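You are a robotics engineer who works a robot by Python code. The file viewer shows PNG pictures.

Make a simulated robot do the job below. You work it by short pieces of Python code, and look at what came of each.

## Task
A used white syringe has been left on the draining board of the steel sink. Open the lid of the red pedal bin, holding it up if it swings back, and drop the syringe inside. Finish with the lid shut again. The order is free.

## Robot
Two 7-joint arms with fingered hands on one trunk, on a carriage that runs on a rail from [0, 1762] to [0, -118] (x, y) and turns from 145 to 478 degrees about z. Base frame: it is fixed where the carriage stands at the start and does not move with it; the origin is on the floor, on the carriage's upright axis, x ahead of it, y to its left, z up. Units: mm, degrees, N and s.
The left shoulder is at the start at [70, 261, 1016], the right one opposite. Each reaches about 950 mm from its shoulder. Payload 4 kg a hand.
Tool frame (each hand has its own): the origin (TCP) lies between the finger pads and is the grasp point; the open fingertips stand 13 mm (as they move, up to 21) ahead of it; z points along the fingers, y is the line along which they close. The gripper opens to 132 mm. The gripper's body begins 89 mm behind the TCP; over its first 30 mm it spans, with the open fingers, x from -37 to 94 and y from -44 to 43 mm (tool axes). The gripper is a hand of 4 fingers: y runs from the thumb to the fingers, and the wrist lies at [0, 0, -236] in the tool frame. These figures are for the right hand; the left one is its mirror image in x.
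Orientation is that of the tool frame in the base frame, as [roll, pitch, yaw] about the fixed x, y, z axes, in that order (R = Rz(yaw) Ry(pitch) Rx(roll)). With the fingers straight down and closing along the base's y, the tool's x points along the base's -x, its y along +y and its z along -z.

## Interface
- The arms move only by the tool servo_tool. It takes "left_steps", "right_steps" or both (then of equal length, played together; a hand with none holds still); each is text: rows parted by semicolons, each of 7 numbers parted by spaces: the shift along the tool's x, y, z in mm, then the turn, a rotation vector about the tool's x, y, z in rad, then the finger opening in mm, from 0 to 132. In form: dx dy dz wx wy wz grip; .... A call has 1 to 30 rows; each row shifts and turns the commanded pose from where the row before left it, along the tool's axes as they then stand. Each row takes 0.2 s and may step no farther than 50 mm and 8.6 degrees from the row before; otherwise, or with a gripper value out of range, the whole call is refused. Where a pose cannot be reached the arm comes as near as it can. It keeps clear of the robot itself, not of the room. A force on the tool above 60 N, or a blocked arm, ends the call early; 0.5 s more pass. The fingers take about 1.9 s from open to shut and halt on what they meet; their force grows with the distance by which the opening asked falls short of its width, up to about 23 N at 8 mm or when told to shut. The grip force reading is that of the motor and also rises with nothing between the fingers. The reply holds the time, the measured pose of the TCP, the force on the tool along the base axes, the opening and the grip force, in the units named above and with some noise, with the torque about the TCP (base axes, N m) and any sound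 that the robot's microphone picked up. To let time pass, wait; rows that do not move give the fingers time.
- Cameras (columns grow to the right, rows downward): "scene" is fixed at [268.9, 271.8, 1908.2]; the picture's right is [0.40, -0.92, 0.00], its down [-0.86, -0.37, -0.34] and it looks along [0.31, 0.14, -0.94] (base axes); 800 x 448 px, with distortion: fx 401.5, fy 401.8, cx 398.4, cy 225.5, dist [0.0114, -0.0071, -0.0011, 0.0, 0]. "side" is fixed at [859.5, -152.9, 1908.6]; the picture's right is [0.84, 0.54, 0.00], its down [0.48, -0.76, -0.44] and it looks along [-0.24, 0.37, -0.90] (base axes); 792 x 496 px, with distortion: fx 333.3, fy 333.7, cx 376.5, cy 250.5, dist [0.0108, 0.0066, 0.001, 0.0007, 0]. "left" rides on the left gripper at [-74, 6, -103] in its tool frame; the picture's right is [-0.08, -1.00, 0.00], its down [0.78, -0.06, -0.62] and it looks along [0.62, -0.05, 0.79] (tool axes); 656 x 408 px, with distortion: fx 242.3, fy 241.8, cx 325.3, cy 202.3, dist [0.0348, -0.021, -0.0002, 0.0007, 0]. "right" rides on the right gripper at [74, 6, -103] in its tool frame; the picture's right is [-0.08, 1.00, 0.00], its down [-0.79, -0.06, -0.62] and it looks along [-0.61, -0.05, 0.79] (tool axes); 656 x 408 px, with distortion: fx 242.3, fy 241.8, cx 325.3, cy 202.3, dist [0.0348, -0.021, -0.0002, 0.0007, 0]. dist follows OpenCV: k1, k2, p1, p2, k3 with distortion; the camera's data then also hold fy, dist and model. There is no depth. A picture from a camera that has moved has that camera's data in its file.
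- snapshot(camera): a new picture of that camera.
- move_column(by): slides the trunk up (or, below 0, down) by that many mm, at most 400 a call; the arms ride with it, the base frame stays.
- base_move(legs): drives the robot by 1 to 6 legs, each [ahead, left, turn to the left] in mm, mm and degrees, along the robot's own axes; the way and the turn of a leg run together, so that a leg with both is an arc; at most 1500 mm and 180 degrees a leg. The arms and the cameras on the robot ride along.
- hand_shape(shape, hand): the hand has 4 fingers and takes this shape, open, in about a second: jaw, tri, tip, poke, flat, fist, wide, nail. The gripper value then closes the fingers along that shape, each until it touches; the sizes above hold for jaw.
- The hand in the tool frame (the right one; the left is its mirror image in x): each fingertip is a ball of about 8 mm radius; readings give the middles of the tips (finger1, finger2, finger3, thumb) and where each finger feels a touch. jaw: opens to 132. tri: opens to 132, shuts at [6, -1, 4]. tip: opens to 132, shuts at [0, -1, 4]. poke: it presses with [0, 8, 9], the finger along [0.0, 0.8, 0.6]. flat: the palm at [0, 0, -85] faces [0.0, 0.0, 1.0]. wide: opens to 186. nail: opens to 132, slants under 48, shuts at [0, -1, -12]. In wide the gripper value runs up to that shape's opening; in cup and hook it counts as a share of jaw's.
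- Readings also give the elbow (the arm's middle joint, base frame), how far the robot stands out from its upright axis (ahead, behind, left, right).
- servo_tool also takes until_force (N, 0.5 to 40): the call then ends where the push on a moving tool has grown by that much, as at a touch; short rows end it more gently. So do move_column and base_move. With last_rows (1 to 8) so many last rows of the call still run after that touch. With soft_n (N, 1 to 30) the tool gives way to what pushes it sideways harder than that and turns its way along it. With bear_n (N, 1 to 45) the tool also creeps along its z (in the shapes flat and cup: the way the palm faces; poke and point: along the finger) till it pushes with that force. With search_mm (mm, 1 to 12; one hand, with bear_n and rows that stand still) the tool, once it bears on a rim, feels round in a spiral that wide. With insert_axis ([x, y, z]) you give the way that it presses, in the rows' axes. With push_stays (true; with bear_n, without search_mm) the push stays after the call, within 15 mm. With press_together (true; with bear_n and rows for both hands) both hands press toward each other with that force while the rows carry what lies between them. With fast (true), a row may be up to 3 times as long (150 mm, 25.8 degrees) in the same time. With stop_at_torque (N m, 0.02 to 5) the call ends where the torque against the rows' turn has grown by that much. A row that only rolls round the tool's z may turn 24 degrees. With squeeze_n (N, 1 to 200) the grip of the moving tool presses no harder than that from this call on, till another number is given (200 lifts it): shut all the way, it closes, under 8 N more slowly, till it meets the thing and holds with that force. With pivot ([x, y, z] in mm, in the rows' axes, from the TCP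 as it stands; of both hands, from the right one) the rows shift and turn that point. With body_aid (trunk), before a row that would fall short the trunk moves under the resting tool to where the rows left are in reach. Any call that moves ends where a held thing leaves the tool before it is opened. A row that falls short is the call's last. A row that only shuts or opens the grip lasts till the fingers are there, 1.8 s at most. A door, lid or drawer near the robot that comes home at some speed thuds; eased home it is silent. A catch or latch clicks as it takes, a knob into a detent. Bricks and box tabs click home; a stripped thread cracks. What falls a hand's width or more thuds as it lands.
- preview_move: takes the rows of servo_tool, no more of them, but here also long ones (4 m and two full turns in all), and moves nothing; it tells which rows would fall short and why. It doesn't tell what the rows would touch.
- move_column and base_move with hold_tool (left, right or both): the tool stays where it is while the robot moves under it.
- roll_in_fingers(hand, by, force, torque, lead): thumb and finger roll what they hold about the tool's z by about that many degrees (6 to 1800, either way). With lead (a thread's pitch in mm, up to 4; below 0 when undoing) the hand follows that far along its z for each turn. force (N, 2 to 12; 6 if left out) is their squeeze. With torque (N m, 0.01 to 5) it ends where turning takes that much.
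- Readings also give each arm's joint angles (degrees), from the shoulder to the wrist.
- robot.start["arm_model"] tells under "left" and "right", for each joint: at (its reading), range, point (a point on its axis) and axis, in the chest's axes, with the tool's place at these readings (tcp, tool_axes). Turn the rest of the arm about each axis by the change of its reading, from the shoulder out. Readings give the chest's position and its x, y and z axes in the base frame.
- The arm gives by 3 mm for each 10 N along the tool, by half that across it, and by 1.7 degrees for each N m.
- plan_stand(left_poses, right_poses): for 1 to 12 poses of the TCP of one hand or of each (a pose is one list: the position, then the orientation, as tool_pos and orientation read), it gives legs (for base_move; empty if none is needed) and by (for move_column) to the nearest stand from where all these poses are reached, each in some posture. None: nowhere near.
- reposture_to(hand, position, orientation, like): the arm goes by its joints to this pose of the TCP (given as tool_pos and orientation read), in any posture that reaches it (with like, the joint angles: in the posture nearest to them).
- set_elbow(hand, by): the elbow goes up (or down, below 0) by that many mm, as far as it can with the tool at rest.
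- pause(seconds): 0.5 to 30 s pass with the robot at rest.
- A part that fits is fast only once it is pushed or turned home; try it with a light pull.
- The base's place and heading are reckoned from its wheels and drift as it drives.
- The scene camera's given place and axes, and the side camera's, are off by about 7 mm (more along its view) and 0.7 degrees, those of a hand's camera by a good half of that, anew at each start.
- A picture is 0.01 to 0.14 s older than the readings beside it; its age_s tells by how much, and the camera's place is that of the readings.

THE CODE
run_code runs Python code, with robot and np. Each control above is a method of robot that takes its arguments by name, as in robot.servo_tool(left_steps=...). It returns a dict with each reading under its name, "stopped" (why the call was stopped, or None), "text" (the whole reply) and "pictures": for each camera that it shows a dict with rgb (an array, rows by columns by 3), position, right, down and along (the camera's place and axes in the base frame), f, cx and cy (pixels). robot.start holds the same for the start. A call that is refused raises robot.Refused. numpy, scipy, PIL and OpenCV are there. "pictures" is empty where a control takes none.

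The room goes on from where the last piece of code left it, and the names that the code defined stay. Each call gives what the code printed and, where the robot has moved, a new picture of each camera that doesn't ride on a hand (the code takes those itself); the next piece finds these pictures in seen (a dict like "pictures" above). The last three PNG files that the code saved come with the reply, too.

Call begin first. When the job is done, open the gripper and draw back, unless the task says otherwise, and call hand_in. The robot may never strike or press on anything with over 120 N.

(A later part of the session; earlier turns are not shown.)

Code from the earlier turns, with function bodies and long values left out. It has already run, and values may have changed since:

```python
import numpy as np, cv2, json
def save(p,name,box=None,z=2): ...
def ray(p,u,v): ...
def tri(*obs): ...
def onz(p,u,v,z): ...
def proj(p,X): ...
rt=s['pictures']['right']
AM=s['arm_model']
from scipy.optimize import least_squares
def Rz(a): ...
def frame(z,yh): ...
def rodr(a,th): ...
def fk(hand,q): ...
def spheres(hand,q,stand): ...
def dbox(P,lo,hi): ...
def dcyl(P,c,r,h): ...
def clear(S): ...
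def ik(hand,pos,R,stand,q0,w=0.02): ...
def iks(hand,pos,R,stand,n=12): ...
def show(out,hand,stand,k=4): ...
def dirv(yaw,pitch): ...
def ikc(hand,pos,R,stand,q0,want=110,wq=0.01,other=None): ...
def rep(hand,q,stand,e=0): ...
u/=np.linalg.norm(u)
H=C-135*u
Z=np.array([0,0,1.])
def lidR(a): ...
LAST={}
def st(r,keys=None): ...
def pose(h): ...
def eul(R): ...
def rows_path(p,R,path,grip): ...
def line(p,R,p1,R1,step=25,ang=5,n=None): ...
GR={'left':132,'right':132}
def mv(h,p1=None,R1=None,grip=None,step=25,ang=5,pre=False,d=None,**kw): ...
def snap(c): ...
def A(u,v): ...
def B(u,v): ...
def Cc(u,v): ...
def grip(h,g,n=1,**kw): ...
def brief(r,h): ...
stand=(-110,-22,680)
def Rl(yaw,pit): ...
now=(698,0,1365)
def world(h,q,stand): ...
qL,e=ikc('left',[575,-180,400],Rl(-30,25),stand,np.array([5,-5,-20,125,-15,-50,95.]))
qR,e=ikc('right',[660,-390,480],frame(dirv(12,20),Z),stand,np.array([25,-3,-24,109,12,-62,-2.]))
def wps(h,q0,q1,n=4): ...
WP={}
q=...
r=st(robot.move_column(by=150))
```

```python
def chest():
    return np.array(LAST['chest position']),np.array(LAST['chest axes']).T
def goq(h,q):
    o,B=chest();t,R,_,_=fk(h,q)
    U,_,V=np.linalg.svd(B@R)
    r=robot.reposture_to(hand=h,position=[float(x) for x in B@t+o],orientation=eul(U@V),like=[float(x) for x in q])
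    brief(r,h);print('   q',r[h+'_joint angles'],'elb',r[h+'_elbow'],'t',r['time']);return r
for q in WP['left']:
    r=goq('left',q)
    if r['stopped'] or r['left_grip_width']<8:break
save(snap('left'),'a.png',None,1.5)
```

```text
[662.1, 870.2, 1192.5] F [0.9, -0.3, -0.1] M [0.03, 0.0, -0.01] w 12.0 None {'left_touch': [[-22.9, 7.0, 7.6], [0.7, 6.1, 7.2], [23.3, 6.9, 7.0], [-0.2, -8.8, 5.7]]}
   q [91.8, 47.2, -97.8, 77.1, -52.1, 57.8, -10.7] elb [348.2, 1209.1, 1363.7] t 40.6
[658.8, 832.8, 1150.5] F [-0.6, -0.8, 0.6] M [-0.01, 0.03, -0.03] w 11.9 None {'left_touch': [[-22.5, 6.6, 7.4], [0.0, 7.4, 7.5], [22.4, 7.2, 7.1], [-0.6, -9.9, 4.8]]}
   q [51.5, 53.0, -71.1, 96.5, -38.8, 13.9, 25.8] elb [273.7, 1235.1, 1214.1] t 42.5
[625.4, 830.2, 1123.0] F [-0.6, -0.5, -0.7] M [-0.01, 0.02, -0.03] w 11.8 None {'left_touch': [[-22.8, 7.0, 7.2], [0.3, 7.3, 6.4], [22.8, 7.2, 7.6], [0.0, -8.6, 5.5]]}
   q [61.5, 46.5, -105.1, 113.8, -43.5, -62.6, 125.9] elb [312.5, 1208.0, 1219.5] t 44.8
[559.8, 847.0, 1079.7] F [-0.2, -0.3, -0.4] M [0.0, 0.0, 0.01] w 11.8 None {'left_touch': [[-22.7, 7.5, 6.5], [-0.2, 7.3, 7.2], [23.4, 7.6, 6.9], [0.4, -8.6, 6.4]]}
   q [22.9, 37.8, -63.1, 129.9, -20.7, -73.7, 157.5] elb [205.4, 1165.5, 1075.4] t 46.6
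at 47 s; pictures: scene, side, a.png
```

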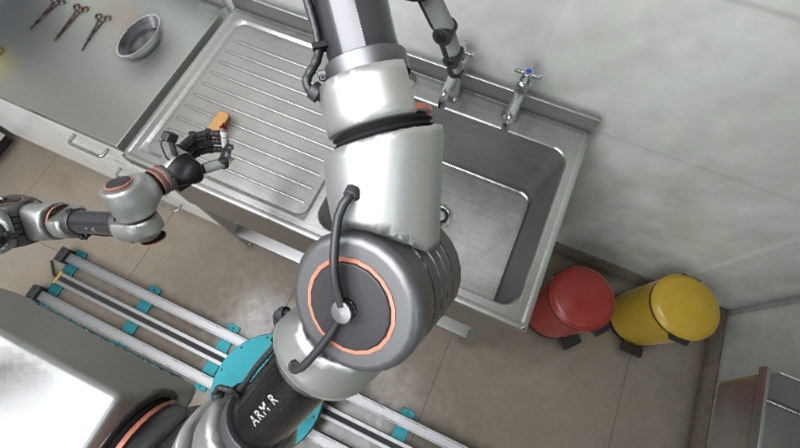

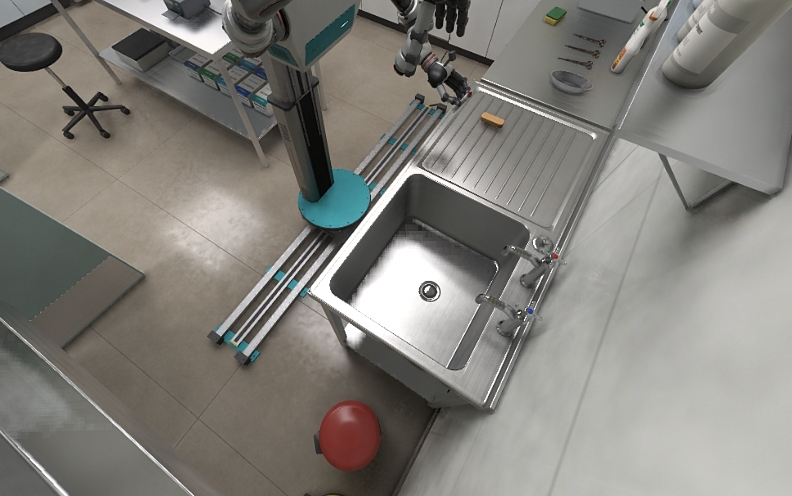

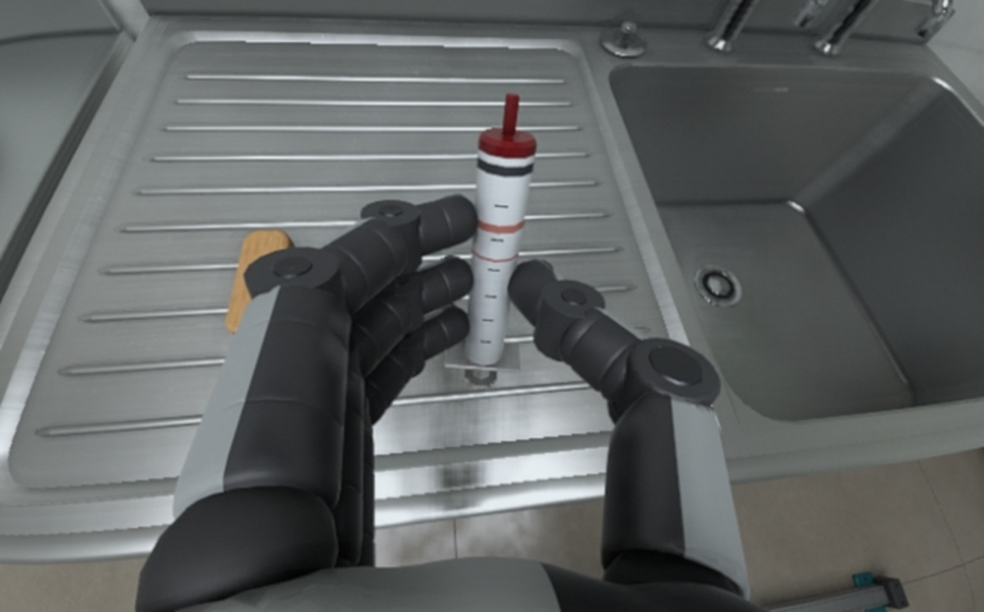

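```python
r=robot.set_elbow(hand='left',by=-85);brief(r,'left');print(r['text'])
```

```text
[559.1, 845.5, 1081.0] F [-0.6, -0.2, -0.5] M [0.0, 0.0, 0.01] w 12.0 None {'left_touch': [[-22.8, 6.5, 6.7], [0.4, 7.0, 7.1], [22.8, 7.0, 6.7], [0.2, -9.2, 6.5]]}
time: 47.8
left_tool_pos: [559.1, 845.5, 1081.0]
left_orientation: [179.9, 65.0, 171.6]
left_ft_force: [-0.6, -0.2, -0.5]
left_moment: [0.0, 0.0, 0.01]
left_grip_width: 12.0
left_gripper_force: 7.0
left_shape: jaw
left_fingertips: [[-23.0, 12.7, 4.7], [-0.3, 12.1, 5.6], [23.2, 12.9, 5.1], [-0.6, -16.1, 4.0]]
left_touch: [[-22.8, 6.5, 6.7], [0.4, 7.0, 7.1], [22.8, 7.0, 6.7], [0.2, -9.2, 6.5]]
left_joint angles: [3.3, 15.2, -37.4, 129.8, -21.1, -68.1, 125.0]
left_elbow: [117.9, 1034.4, 994.9]
right_tool_pos: [607.0, 413.1, 1516.1]
right_orientation: [-180.0, 0.0, 179.7]
right_ft_force: [-0.1, -0.6, -0.9]
right_moment: [0.05, -0.03, 0.03]
right_grip_width: 132.2
right_gripper_force: 0.1
right_shape: jaw
right_fingertips: [[23.3, 73.9, 4.9], [-0.1, 74.3, 5.2], [-23.4, 74.6, 5.1], [-0.4, -75.1, 3.8]]
right_joint angles: [133.9, 25.8, -101.6, 62.2, 122.2, -115.1, -50.4]
right_elbow: [324.3, 302.7, 1597.2]
trunk travel left (down, up): [-837.0, 103.0]
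robot x, y, heading: [0.7, 698.4, -0.1]
stands out: [659.0, 218.0, 1275.0, 1026.0]
chest position: [-0.3, 697.4, 1358.9]
chest axes: [[1.0, -0.0047, 0.0003], [0.0047, 1.0, 0.0006], [-0.0003, -0.0006, 1.0]]
at 48 s; pictures: scene, side
```

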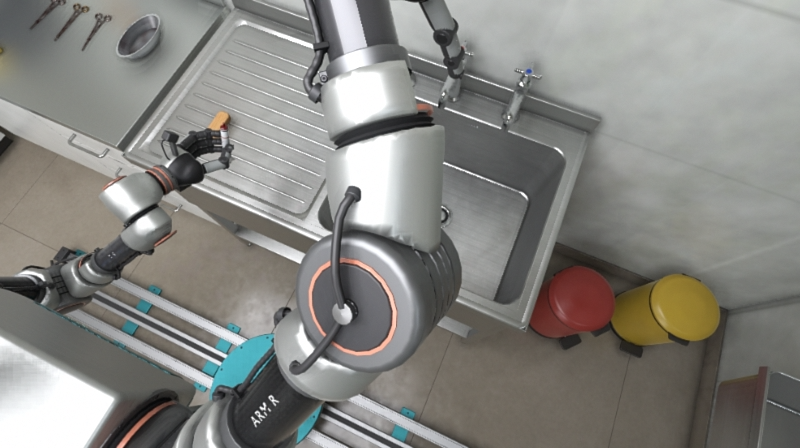

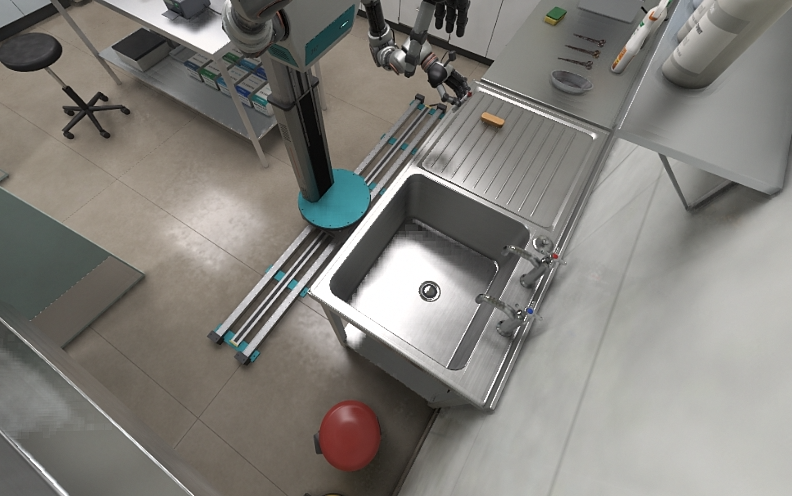

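```python
try: r=goq('left',qL)
except robot.Refused as e: print('ref',e)
for q in WP['right']:
    try: r=goq('right',q)
    except robot.Refused as e: print('ref',e);break
    if r['stopped']:break
st(r)
```

```text
[559.8, 846.2, 1079.2] F [-0.8, 0.7, -0.6] M [0.03, 0.02, -0.01] w 12.0 None {'left_touch': [[-22.6, 6.5, 6.7], [0.1, 6.7, 7.0], [22.9, 6.9, 6.9], [0.3, -8.8, 6.1]]}
   q [-3.4, -2.2, -26.3, 129.9, -20.0, -64.2, 103.7] elb [77.7, 930.4, 986.4] t 49.0
[667.7, 491.9, 1418.7] F [0.3, 1.2, 0.6] M [0.04, 0.0, 0.02] w 132.2 None {'left_touch': [[-22.8, 6.5, 6.7], [-0.1, 7.1, 6.7], [22.9, 6.7, 7.6], [-0.5, -9.1, 6.0]]}
   q [114.9, 26.8, -83.1, 78.1, 100.4, -105.3, -37.5] elb [381.7, 296.2, 1507.1] t 50.3
[705.8, 569.8, 1327.4] F [-0.3, 0.3, 0.1] M [0.0, 0.01, 0.0] w 132.2 None {'left_touch': [[-22.3, 7.2, 7.6], [0.0, 6.8, 6.9], [23.4, 6.2, 6.9], [-0.3, -8.3, 6.2]]}
   q [89.3, 24.8, -61.7, 92.0, 73.8, -98.5, -24.2] elb [420.3, 303.0, 1370.6] t 51.8
[727.0, 639.2, 1239.2] F [0.2, 0.0, 0.2] M [0.01, -0.02, -0.02] w 132.3 None {'left_touch': [[-23.2, 6.4, 7.2], [0.1, 7.2, 6.6], [22.5, 5.8, 6.7], [-0.3, -9.0, 6.0]]}
   q [69.2, 29.5, -62.8, 105.5, 49.5, -65.9, 2.8] elb [389.5, 274.8, 1256.7] t 53.1
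[718.0, 683.1, 1160.0] F [-0.1, -0.4, 0.1] M [0.01, 0.02, -0.02] w 132.3 None {'left_touch': [[-23.0, 7.2, 6.6], [-0.1, 6.8, 7.4], [23.3, 6.2, 7.7], [-0.3, -8.8, 6.5]]}
   q [48.6, 25.6, -63.7, 104.7, 10.6, -46.0, 46.8] elb [336.5, 297.5, 1139.6] t 54.5
t 54.5 stopped None
left [559.4, 846.0, 1079.7] [-179.6, 65.3, 172.1] F [0.5, 0.8, 0.0] w 12.4 gf 7.3 q [-3.5, -2.3, -26.3, 129.9, -20.1, -64.0, 103.6] elb [75.6, 929.9, 985.5]
right [718.0, 683.1, 1160.0] [110.2, -0.2, 123.4] F [-0.1, -0.4, 0.1] w 132.3 gf 0.1 q [48.6, 25.6, -63.7, 104.7, 10.6, -46.0, 46.8] elb [336.5, 297.5, 1139.6]
base [0.7, 698.4, -0.1] chest [0.7, 697.4, 1360.2]
at 54 s; pictures: scene, side
```

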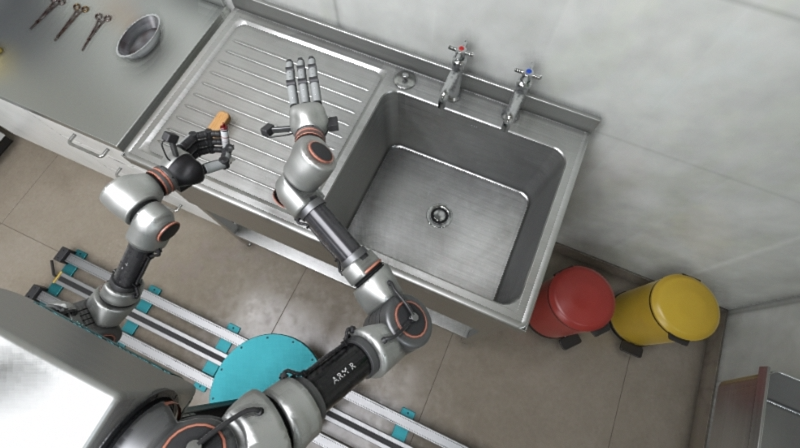

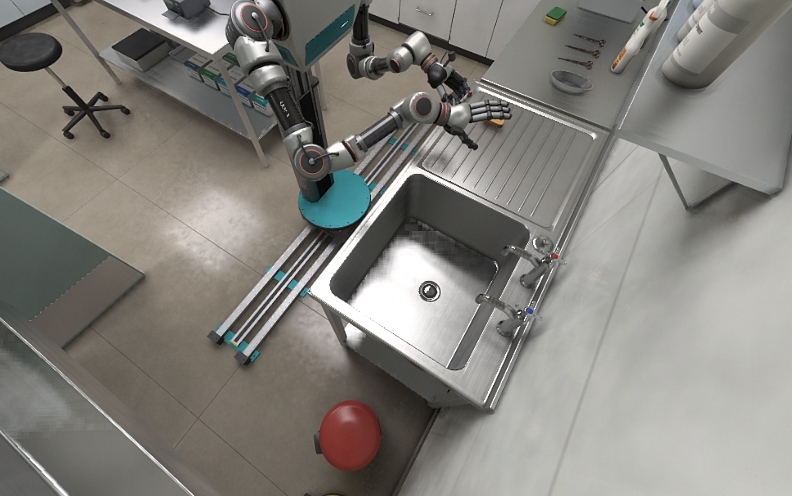

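```python
r=goq('right',qR)
def virt(p,R):
    o,B=chest();M=B@Rz(stand[1]).T
    U,_,V=np.linalg.svd(M@R)
    return M@(np.array(p)-[0,stand[0],stand[2]])+o,U@V
def chk(h): rep(h,np.array(LAST[h+'_joint angles']),stand)
def mq(h,p1=None,R1=None,grip=None,step=25,ang=5,d=None,**kw):
    p,R=pose(h)
    if d is not None: p1=p+np.array(d)
    if p1 is None:p1=p
    if R1 is None:R1=R
    g=GR[h] if grip is None else grip
    rows=rows_path(p,R,line(p,R,p1,R1,step,ang),g);GR[h]=g
    r=robot.servo_tool(**{h+'_steps':';'.join(rows)},**kw)
    LAST.update({k:v for k,v in r.items() if k!='pictures'})
    print(h,r[h+'_tool_pos'],'err',(np.array(r[h+'_tool_pos'])-p1).round(1),'F',r[h+'_ft_force'],'w',r[h+'_grip_width'],r['stopped'],'chz',r['chest position'][2]);return r
chk('right')
for a,p_ in[(0,5),(20,10),(40,20),(60,30)]:
    r=mq('right',*virt(H+lidR(a)@u*280,frame(dirv(15,p_),Z)));chk('right')
for P,yw,pit in [([620,-200,430],-32,22),([690,-245,430],-35,20),([765,-295,430],-38,20)]:
    r=mq('left',*virt(P,Rl(yw,pit)));chk('left')
```

```text
[717.9, 683.1, 1160.0] F [-0.5, -0.4, 0.8] M [-0.03, 0.01, 0.0] w 132.3 None {'left_touch': [[-23.1, 6.4, 7.3], [-0.2, 7.2, 6.8], [23.5, 5.9, 7.2], [-0.2, -8.5, 6.0]]}
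   q [48.6, 25.6, -63.7, 104.7, 10.6, -45.9, 46.8] elb [336.5, 297.5, 1139.6] t 54.9
   right [ 49.  26. -64. 105.  11. -46.  47.] e 0.0 mg 39 {'sink': 339, 'trough': -75, 'red': 166} elb [ 167. -605.  460.] wr [ 443. -437.  561.]
right [741.4, 708.3, 1030.7] err [ 0.6 -1.6  0.5] F [-0.1, -0.2, 0.5] w 132.3 None chz 1359.9
   right [ 28.   9. -47.  75. -17.  -6.  43.] e 0.0 mg 32 {'sink': 330, 'trough': 41, 'red': 75} elb [ 133. -486.  363.] wr [ 465. -435.  373.]
right [746.7, 724.1, 1124.3] err [-1.2 -1.4 -1.3] F [0.1, -0.2, 0.4] w 132.3 None chz 1359.9
   right [ 42.  17. -61.  88.  -6. -25.  51.] e 0.0 mg 40 {'sink': 317, 'trough': -43, 'red': 101} elb [ 174. -552.  421.] wr [ 479. -421.  485.]
right [767.3, 771.1, 1210.8] err [-0.7  1.5  0.9] F [-0.3, 0.5, 0.5] w 132.3 None chz 1359.9
   right [ 63.  14. -70.  90.  19. -44.  47.] e 0.0 mg 37 {'sink': 280, 'trough': -71, 'red': 163} elb [ 252. -561.  520.] wr [ 526. -383.  613.]
right [800.3, 837.0, 1271.8] err [ 1.4 -0.1 -0.6] F [0.2, 0.4, 0.3] w 132.3 None chz 1358.7
   right [ 78.   1. -72.  73.  38. -52.  39.] e 0.0 mg 24 {'sink': 228, 'trough': -6, 'red': 234} elb [ 315. -496.  610.] wr [ 596. -329.  710.]
left [609.5, 843.4, 1108.3] err [ 0.  -0.4 -0.4] F [-0.8, -0.1, -0.2] w 12.3 None chz 1360.2
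   left [  5.  -2. -24. 126. -14. -65. 102.] e 0.0 mg 18 {'sink': 58, 'trough': 375, 'red': 159} elb [210.  59. 312.] wr [434. -84. 518.]
left [692.8, 828.9, 1110.1] err [0.9 0.6 0.1] F [0.4, 0.3, -0.4] w 12.3 None chz 1360.3
   left [ 16.  -2. -22. 111.  -8. -58. 101.] e 0.0 mg 21 {'sink': 82, 'trough': 340, 'red': 91} elb [272.  36. 329.] wr [ 510. -118.  511.]
left [779.4, 807.7, 1110.5] err [ 0.3 -1.4 -0.2] F [0.6, 0.1, 0.0] w 12.3 None chz 1361.4
   left [ 27.  -2. -21.  94.  -2. -50. 100.] e 0.0 mg 20 {'sink': 66, 'trough': 296, 'red': 53} elb [334.   7. 363.] wr [ 588. -160.  511.]
at 64 s; pictures: scene, side
```

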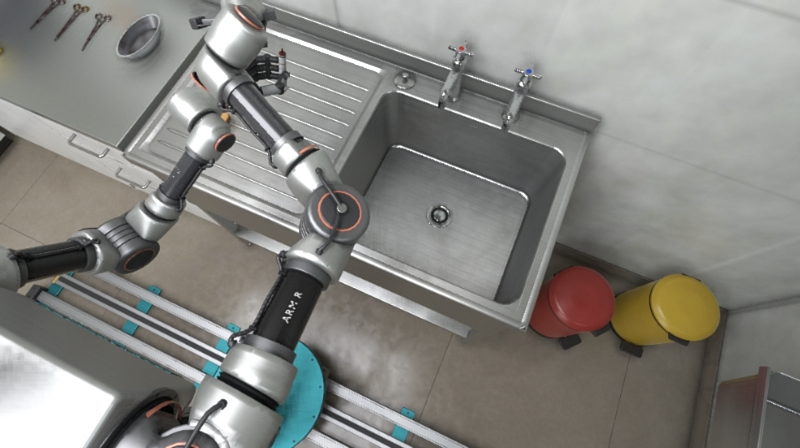

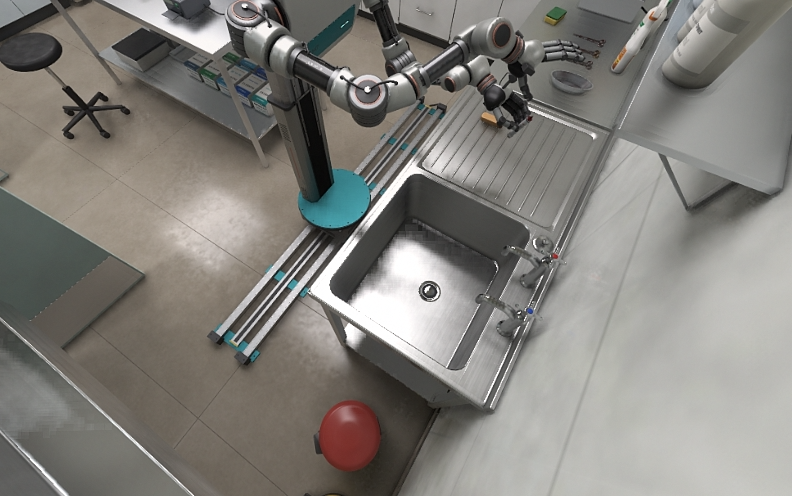

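```python
r=mq('left',*virt([575,-180,400],Rl(-30,25)));chk('left')
r=mq('right',*virt([660,-390,480],frame(dirv(12,20),Z)));chk('right')
r=robot.set_elbow(hand='right',by=-95);brief(r,'right');chk('right')
for a,p_ in[(0,5),(20,10),(40,20),(60,30),(30,15),(0,5)]:
    r=mq('right',*virt(H+lidR(a)@u*280,frame(dirv(15,p_),Z)));chk('right')
```

```text
left [556.6, 844.3, 1081.6] err [-3.  -0.2  0.3] F [-0.7, -0.2, -1.0] w 12.3 None chz 1359.7
   left [ -4.  -3. -26. 131. -20. -65. 103.] e 0.0 mg 13 {'sink': 73, 'trough': 387, 'red': 196} elb [156.  75. 307.] wr [388. -71. 502.]
right [715.7, 682.9, 1159.2] err [-0.5  0.4 -0.4] F [0.1, -0.7, -0.4] w 132.3 None chz 1360.0
   right [ 52.  27. -68. 105.  10. -45.  52.] e 0.0 mg 39 {'sink': 337, 'trough': -75, 'red': 166} elb [ 170. -617.  476.] wr [ 442. -435.  561.]
[715.4, 682.9, 1159.6] F [-0.7, 0.9, -0.5] M [0.01, 0.02, -0.01] w 132.3 None {'left_touch': [[-22.8, 7.0, 6.9], [-0.2, 7.1, 7.3], [22.7, 7.9, 6.5], [-0.2, -7.6, 5.4]]}
   right [ 34.  11. -41. 106.  14. -55.  19.] e 0.0 mg 34 {'sink': 337, 'trough': 7, 'red': 167} elb [ 160. -511.  389.] wr [ 442. -435.  562.]
right [739.3, 713.1, 1029.2] err [-1.2  1.5 -0.6] F [-0.2, 0.0, -0.1] w 132.3 None chz 1359.7
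   right [ 25.   5. -40.  80.   9. -11.  10.] e 0.0 mg 28 {'sink': 326, 'trough': 68, 'red': 73} elb [ 128. -455.  351.] wr [ 465. -431.  369.]
right [748.7, 726.5, 1126.2] err [ 0.9 -0.1  0.9] F [-0.2, -0.7, 0.2] w 132.3 None chz 1359.6
   right [ 32.   6. -42.  91.  11. -32.  15.] e 0.0 mg 28 {'sink': 316, 'trough': 41, 'red': 99} elb [ 166. -475.  378.] wr [ 482. -421.  487.]
right [769.1, 771.9, 1209.2] err [ 1.5  0.9 -0.4] F [-0.1, 0.4, -0.8] w 132.3 None chz 1359.6
   right [ 47.   0. -44.  89.  17. -53.  18.] e 0.0 mg 23 {'sink': 282, 'trough': 22, 'red': 161} elb [ 243. -468.  444.] wr [ 528. -386.  610.]
right [798.5, 837.0, 1271.4] err [ 0.4 -1.5 -0.7] F [-0.3, 0.0, -0.6] w 132.3 None chz 1359.6
   right [ 65. -11. -45.  70.  24. -64.  18.] e 0.0 mg 12 {'sink': 227, 'trough': 71, 'red': 235} elb [ 314. -419.  546.] wr [ 596. -327.  712.]
right [754.6, 745.6, 1169.7] err [-1.1  0.8  0.1] F [-0.3, 0.1, -0.4] w 132.3 None chz 1360.2
   right [ 39.   4. -44.  92.  13. -44.  18.] e 0.0 mg 27 {'sink': 301, 'trough': 21, 'red': 128} elb [ 200. -480.  406.] wr [ 498. -405.  550.]
right [741.1, 711.1, 1029.7] err [ 0.9  0.5 -0.4] F [0.0, -0.7, -0.2] w 132.3 None chz 1360.2
   right [ 25.   6. -41.  80.   9. -10.  12.] e 0.0 mg 29 {'sink': 329, 'trough': 63, 'red': 73} elb [ 128. -461.  353.] wr [ 466. -434.  369.]
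at 79 s; pictures: scene, side
```

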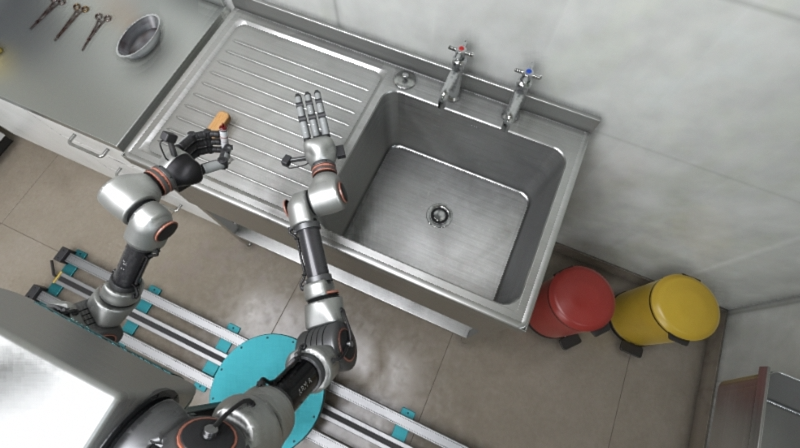

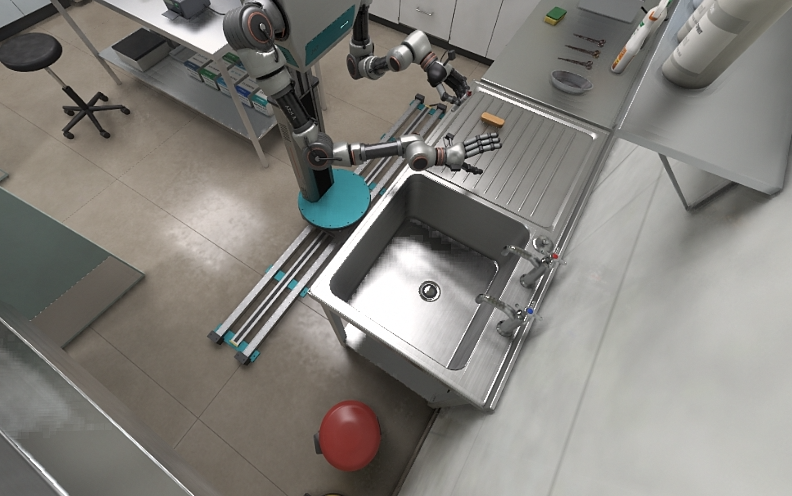

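```python
r=mq('right',*virt([660,-390,480],frame(dirv(12,20),Z)));chk('right')
r=robot.set_elbow(hand='right',by=-25);brief(r,'right');chk('right')
r=goq('right',qR);chk('right')
for a,p_ in[(0,5),(20,10),(40,20),(60,30),(30,15)]:
    r=mq('right',*virt(H+lidR(a)@u*280,frame(dirv(15,p_),Z)));chk('right')
r=mq('right',*virt([660,-390,480],frame(dirv(12,20),Z)));chk('right')
```

```text
right [716.9, 682.3, 1160.2] err [0.2 0.3 0. ] F [0.9, -0.3, 1.2] w 132.3 None chz 1360.2
   right [ 35.  12. -42. 105.  14. -54.  20.] e 0.0 mg 35 {'sink': 338, 'trough': -1, 'red': 167} elb [ 162. -518.  393.] wr [ 444. -437.  563.]
[718.4, 681.6, 1160.3] F [0.5, 0.1, 0.0] M [-0.02, 0.04, 0.05] w 132.3 None {'left_touch': [[-23.6, 7.1, 8.1], [-0.2, 7.2, 6.6], [22.3, 7.0, 6.5], [-0.1, -9.3, 5.5]]}
   right [ 30.   2. -32. 105.  14. -59.   7.] e 0.0 mg 25 {'sink': 338, 'trough': 60, 'red': 166} elb [ 164. -455.  371.] wr [ 444. -436.  562.]
[717.6, 682.8, 1161.0] F [0.0, 0.4, 0.3] M [-0.04, -0.01, -0.03] w 132.3 None {'left_touch': [[-22.8, 7.0, 6.8], [0.4, 6.5, 6.3], [23.3, 6.9, 6.8], [-0.1, -9.2, 5.6]]}
   q [28.6, -2.0, -28.0, 105.3, 13.0, -60.8, 1.7] elb [271.4, 463.6, 1049.6] t 82.8
   right [ 29.  -2. -28. 105.  13. -61.   2.] e 0.0 mg 21 {'sink': 337, 'trough': 68, 'red': 166} elb [ 165. -428.  367.] wr [ 443. -435.  561.]
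right [738.6, 711.4, 1028.1] err [-1.4 -0.4 -2. ] F [-0.6, 0.5, 0.0] w 132.3 None chz 1360.9
   right [ 22.   0. -32.  84.  25. -17. -13.] e 0.0 mg 23 {'sink': 325, 'trough': 92, 'red': 74} elb [ 124. -425.  344.] wr [ 464. -430.  369.]
right [747.0, 728.1, 1127.5] err [-0.   0.6  0.9] F [0.0, 0.2, 0.4] w 132.3 None chz 1360.7
   right [ 28.  -4. -30.  93.  17. -39.  -5.] e 0.0 mg 19 {'sink': 314, 'trough': 84, 'red': 102} elb [ 164. -412.  364.] wr [ 480. -419.  488.]
right [766.9, 768.3, 1211.4] err [ 0.  -0.5  0.7] F [-0.1, -0.4, -1.1] w 132.3 None chz 1359.4
   right [ 41. -11. -29.  89.  13. -59.   2.] e 0.0 mg 12 {'sink': 282, 'trough': 96, 'red': 165} elb [ 241. -395.  426.] wr [ 524. -386.  613.]
right [799.1, 838.7, 1272.0] err [0.6 1.5 0.1] F [-0.4, -0.7, -0.1] w 132.3 None chz 1360.3
   right [ 63. -13. -41.  69.  21. -64.  15.] e 0.0 mg 10 {'sink': 227, 'trough': 83, 'red': 232} elb [ 312. -407.  538.] wr [ 596. -329.  708.]
right [753.7, 744.6, 1169.3] err [-0.7 -0.1 -0.9] F [0.2, -0.3, 0.6] w 132.3 None chz 1360.9
   right [ 37.   1. -39.  93.  14. -46.  12.] e 0.0 mg 24 {'sink': 301, 'trough': 43, 'red': 129} elb [ 200. -458.  398.] wr [ 498. -405.  552.]
right [717.3, 681.6, 1161.8] err [ 0.7 -0.8  0.9] F [0.3, -1.5, -0.8] w 132.3 None chz 1360.8
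   right [ 33.   8. -38. 105.  14. -56.  14.] e 0.0 mg 31 {'sink': 339, 'trough': 26, 'red': 166} elb [ 161. -491.  381.] wr [ 443. -437.  561.]
at 91 s; pictures: scene, side
```

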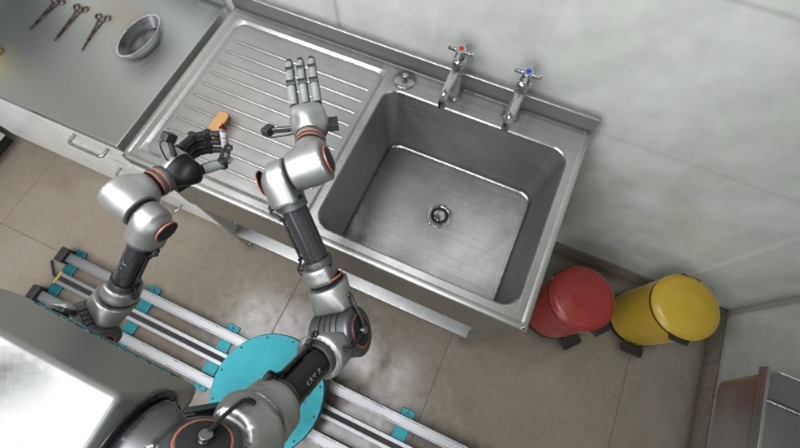

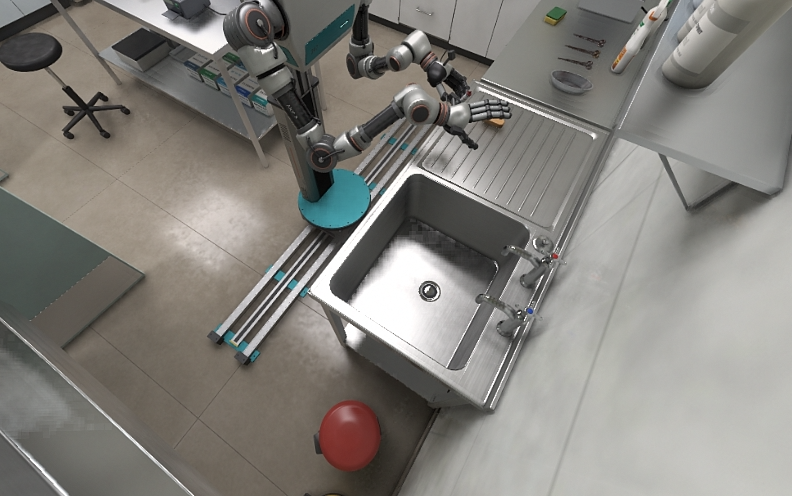

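```python
r=goq('right',qR);chk('right')
r=st(robot.base_move(legs=[[0,-805,0],[0,0,-22]]))
R1=snap('right');save(R1,'a.png',None,1.5)
L7=snap('left');save(L7,'b.png',None,1.5)
```

```text
[717.5, 681.8, 1160.3] F [0.1, -0.6, 0.5] M [-0.03, 0.01, 0.0] w 132.3 None {'left_touch': [[-22.9, 7.7, 6.9], [-0.2, 7.3, 6.8], [22.6, 6.7, 7.5], [0.2, -9.0, 6.0]]}
   q [28.6, -2.1, -27.8, 105.5, 13.1, -61.2, 1.5] elb [268.3, 465.2, 1048.5] t 92.4
   right [ 29.  -2. -28. 106.  13. -61.   2.] e 0.0 mg 21 {'sink': 338, 'trough': 68, 'red': 167} elb [ 165. -428.  367.] wr [ 442. -435.  563.]
t 97.8 stopped None
left [571.6, -185.1, 1082.6] [-179.7, 64.8, 149.8] F [-0.2, 0.3, -0.6] w 12.0 gf 6.9 q [-3.4, -2.7, -26.2, 130.7, -19.8, -65.3, 102.9] elb [157.8, 68.9, 982.8]
right [658.6, -397.7, 1160.1] [110.0, -0.1, 101.7] F [-0.4, 0.1, -0.3] w 132.3 gf 0.1 q [28.7, -2.1, -27.8, 105.4, 13.3, -61.1, 1.5] elb [161.0, -432.8, 1047.5]
base [-1.6, -115.6, -22.3] chest [-1.4, -114.9, 1359.6]
at 98 s; pictures: scene, side, a.png, b.png
```

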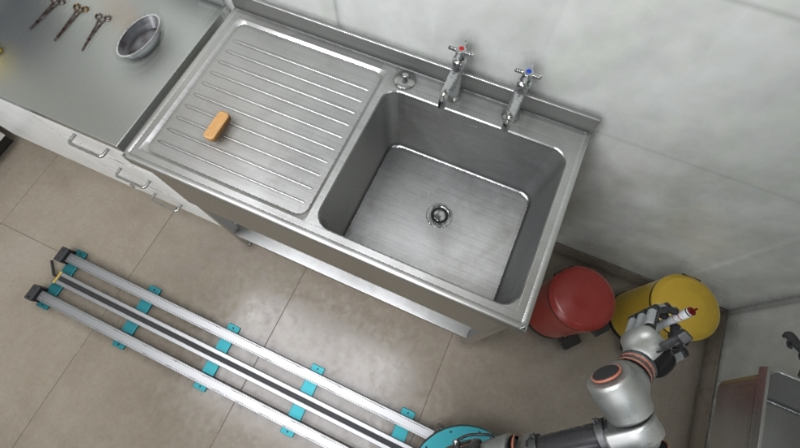

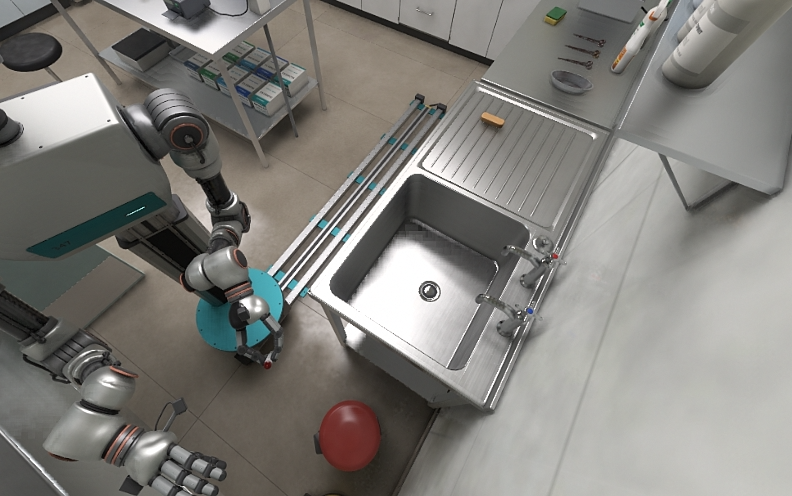

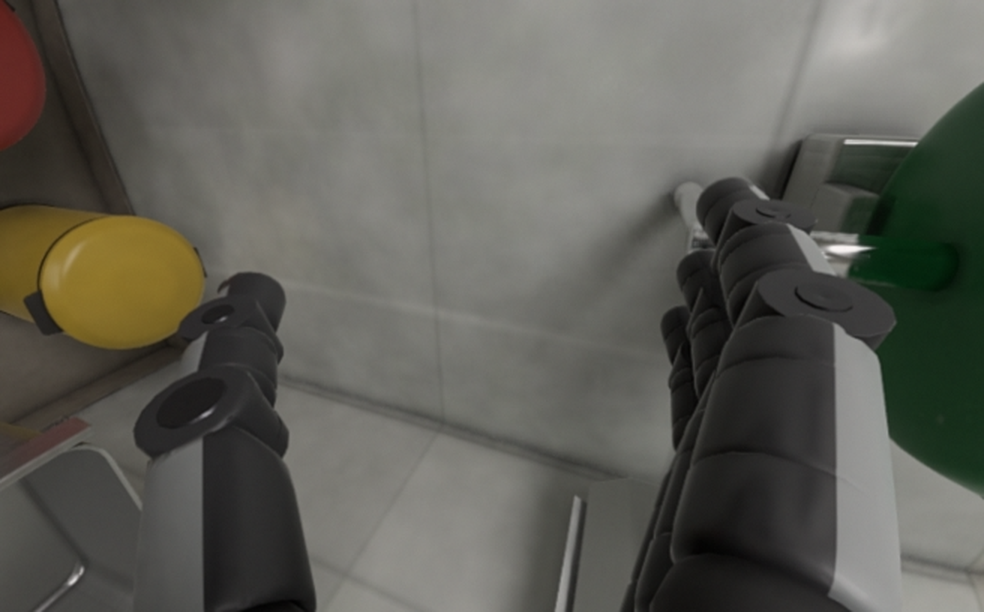

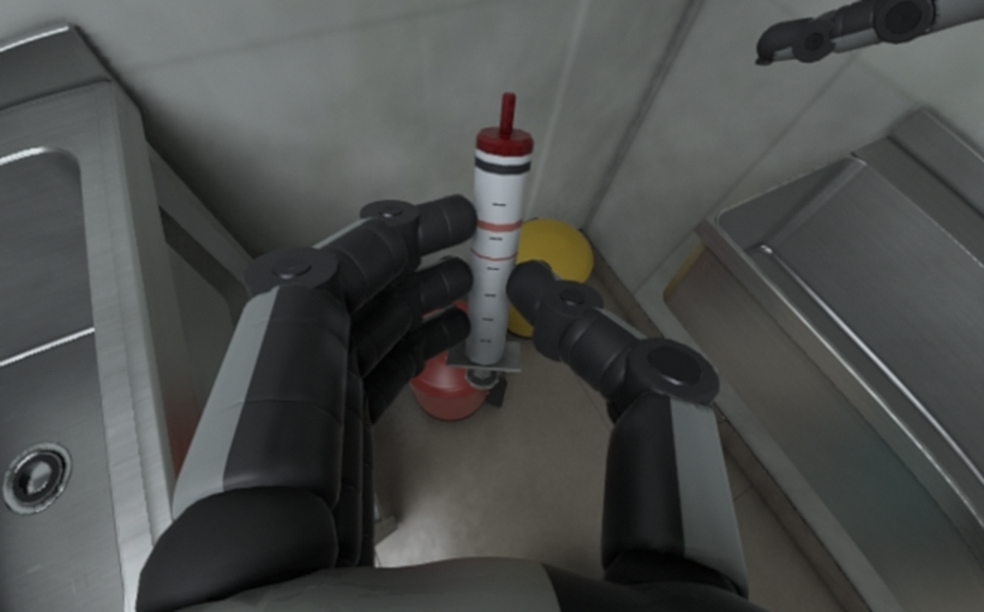

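```python
print('trough corner',tri((L7,697/1.5,230/1.5),(R1,90/1.5,428/1.5),(rt,318/2,218/2)))
print([onz(L7,a/1.5,b/1.5,830) for a,b in[(697,230),(800,365),(950,545)]])
print('sink edge',[onz(L7,a/1.5,b/1.5,895) for a,b in[(140,120),(160,280),(172,500)]])
stand=(-115,-22.3,680)
chk('left');chk('right')
r=st(robot.move_column(by=-300,until_force=15))
R2=snap('right');save(R2,'a.png',None,1.5)
L8=snap('left');save(L8,'b.png',None,1.5)
```

```text
trough corner (array([ 649.1, -580.2,  810. ]), [np.float64(2.9), np.float64(8.1), np.float64(8.9)])
[array([ 643.9, -554.7,  830. ]), array([ 453.6, -528.2,  830. ]), array([ 260.2, -523.2,  830. ])]
sink edge [array([1015.1,   -2. ,  895. ]), array([791.8,   7.3, 895. ]), array([607.9,  24.8, 895. ])]
   left [ -3.  -3. -26. 131. -20. -65. 103.] e 0.0 mg 13 {'sink': 78, 'trough': 380, 'red': 193} elb [157.  69. 307.] wr [388. -79. 503.]
   right [ 29.  -2. -28. 105.  13. -61.   2.] e 0.0 mg 21 {'sink': 345, 'trough': 60, 'red': 170} elb [ 164. -434.  367.] wr [ 441. -443.  563.]
t 117.0 stopped None
left [572.5, -185.4, 782.1] [-179.5, 64.9, 150.1] F [0.3, 0.1, -0.1] w 12.0 gf 7.0 q [-3.5, -2.6, -26.2, 130.6, -19.6, -65.0, 102.8] elb [158.5, 69.2, 687.0]
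right [658.4, -394.7, 861.7] [110.2, -0.1, 101.6] F [0.6, 0.1, -0.4] w 132.3 gf 0.2 q [28.6, -2.1, -27.9, 105.3, 13.1, -61.0, 1.6] elb [162.3, -432.3, 748.9]
base [-1.6, -115.6, -22.3] chest [-0.1, -113.7, 1060.5]
at 117 s; pictures: scene, side, a.png, b.png
```

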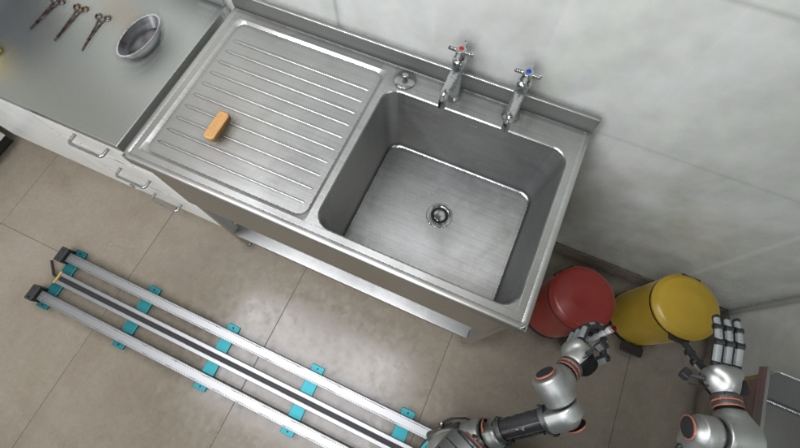

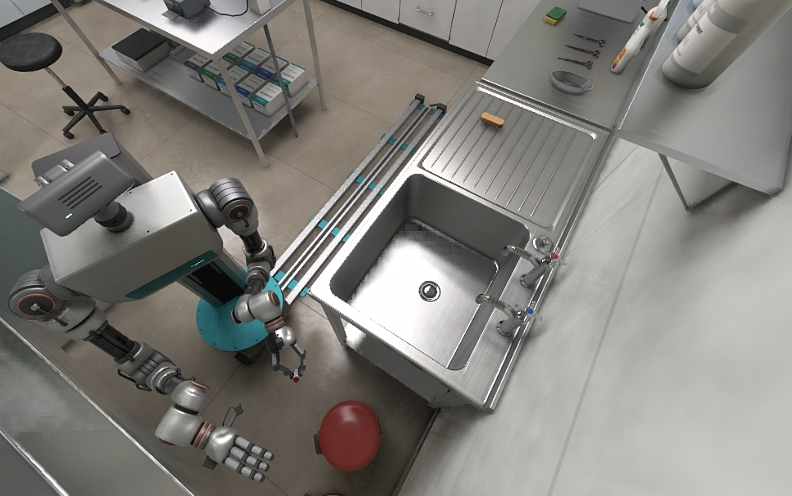

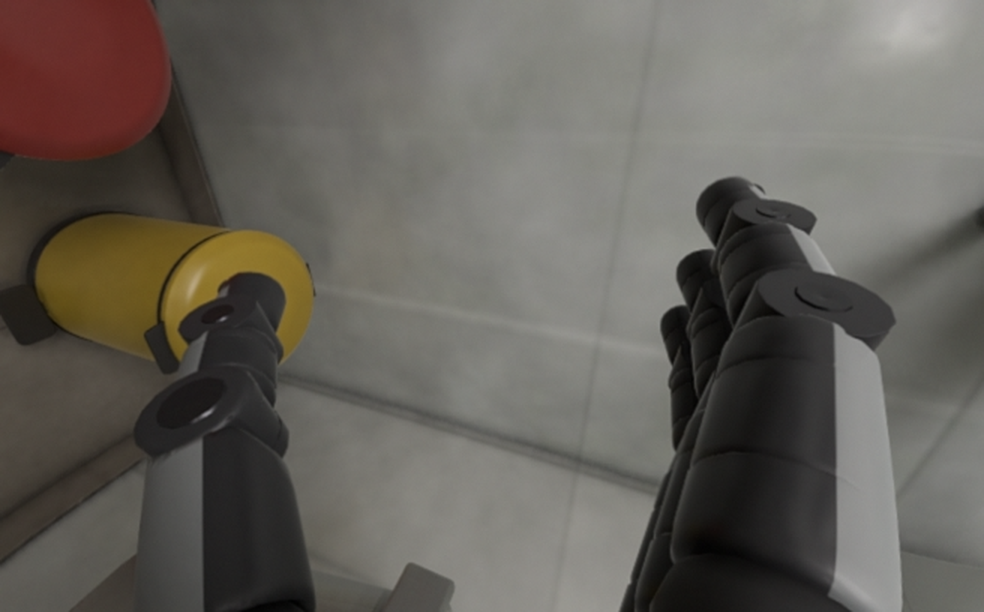

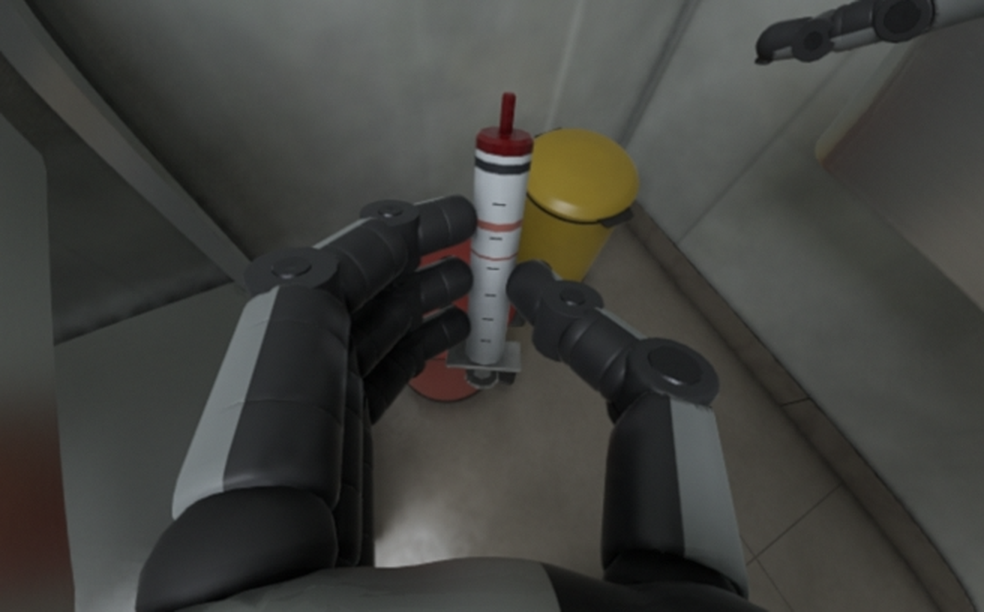

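```python
r=st(robot.move_column(by=-200,until_force=15))
R3=snap('right');save(R3,'a.png',None,1.5)
if not r['stopped']:
    r=st(robot.move_column(by=-170,until_force=15))
R4=snap('right');save(R4,'b.png',None,2)
L9=snap('left');save(L9,'c.png',None,2)
```

```text
t 130.0 stopped None
left [571.9, -185.7, 581.0] [-179.5, 64.9, 150.1] F [-0.7, 0.5, 0.0] w 11.3 gf 6.8 q [-3.8, -2.6, -26.1, 130.5, -19.7, -64.7, 102.8] elb [155.6, 73.4, 489.3]
right [658.9, -396.6, 660.9] [110.2, -0.1, 101.6] F [1.0, 0.2, -0.4] w 132.3 gf 0.1 q [28.5, -2.0, -28.0, 105.3, 13.1, -60.8, 1.7] elb [164.6, -432.5, 547.4]
base [-1.6, -115.6, -22.3] chest [-0.6, -113.2, 862.5]
t 141.1 stopped None
left [573.3, -186.6, 411.9] [-179.5, 65.0, 150.1] F [-0.5, 0.0, -0.3] w 11.9 gf 6.8 q [-3.5, -2.7, -26.2, 130.6, -19.7, -65.1, 102.8] elb [156.9, 71.9, 318.7]
right [658.3, -396.7, 490.2] [110.2, -0.1, 101.6] F [0.1, -0.2, 0.3] w 132.3 gf 0.1 q [28.6, -2.1, -27.9, 105.3, 13.1, -61.0, 1.6] elb [164.6, -433.2, 376.7]
base [-1.6, -115.6, -22.3] chest [-0.5, -115.3, 690.5]
at 141 s; pictures: scene, side, a.png, b.png, c.png
```

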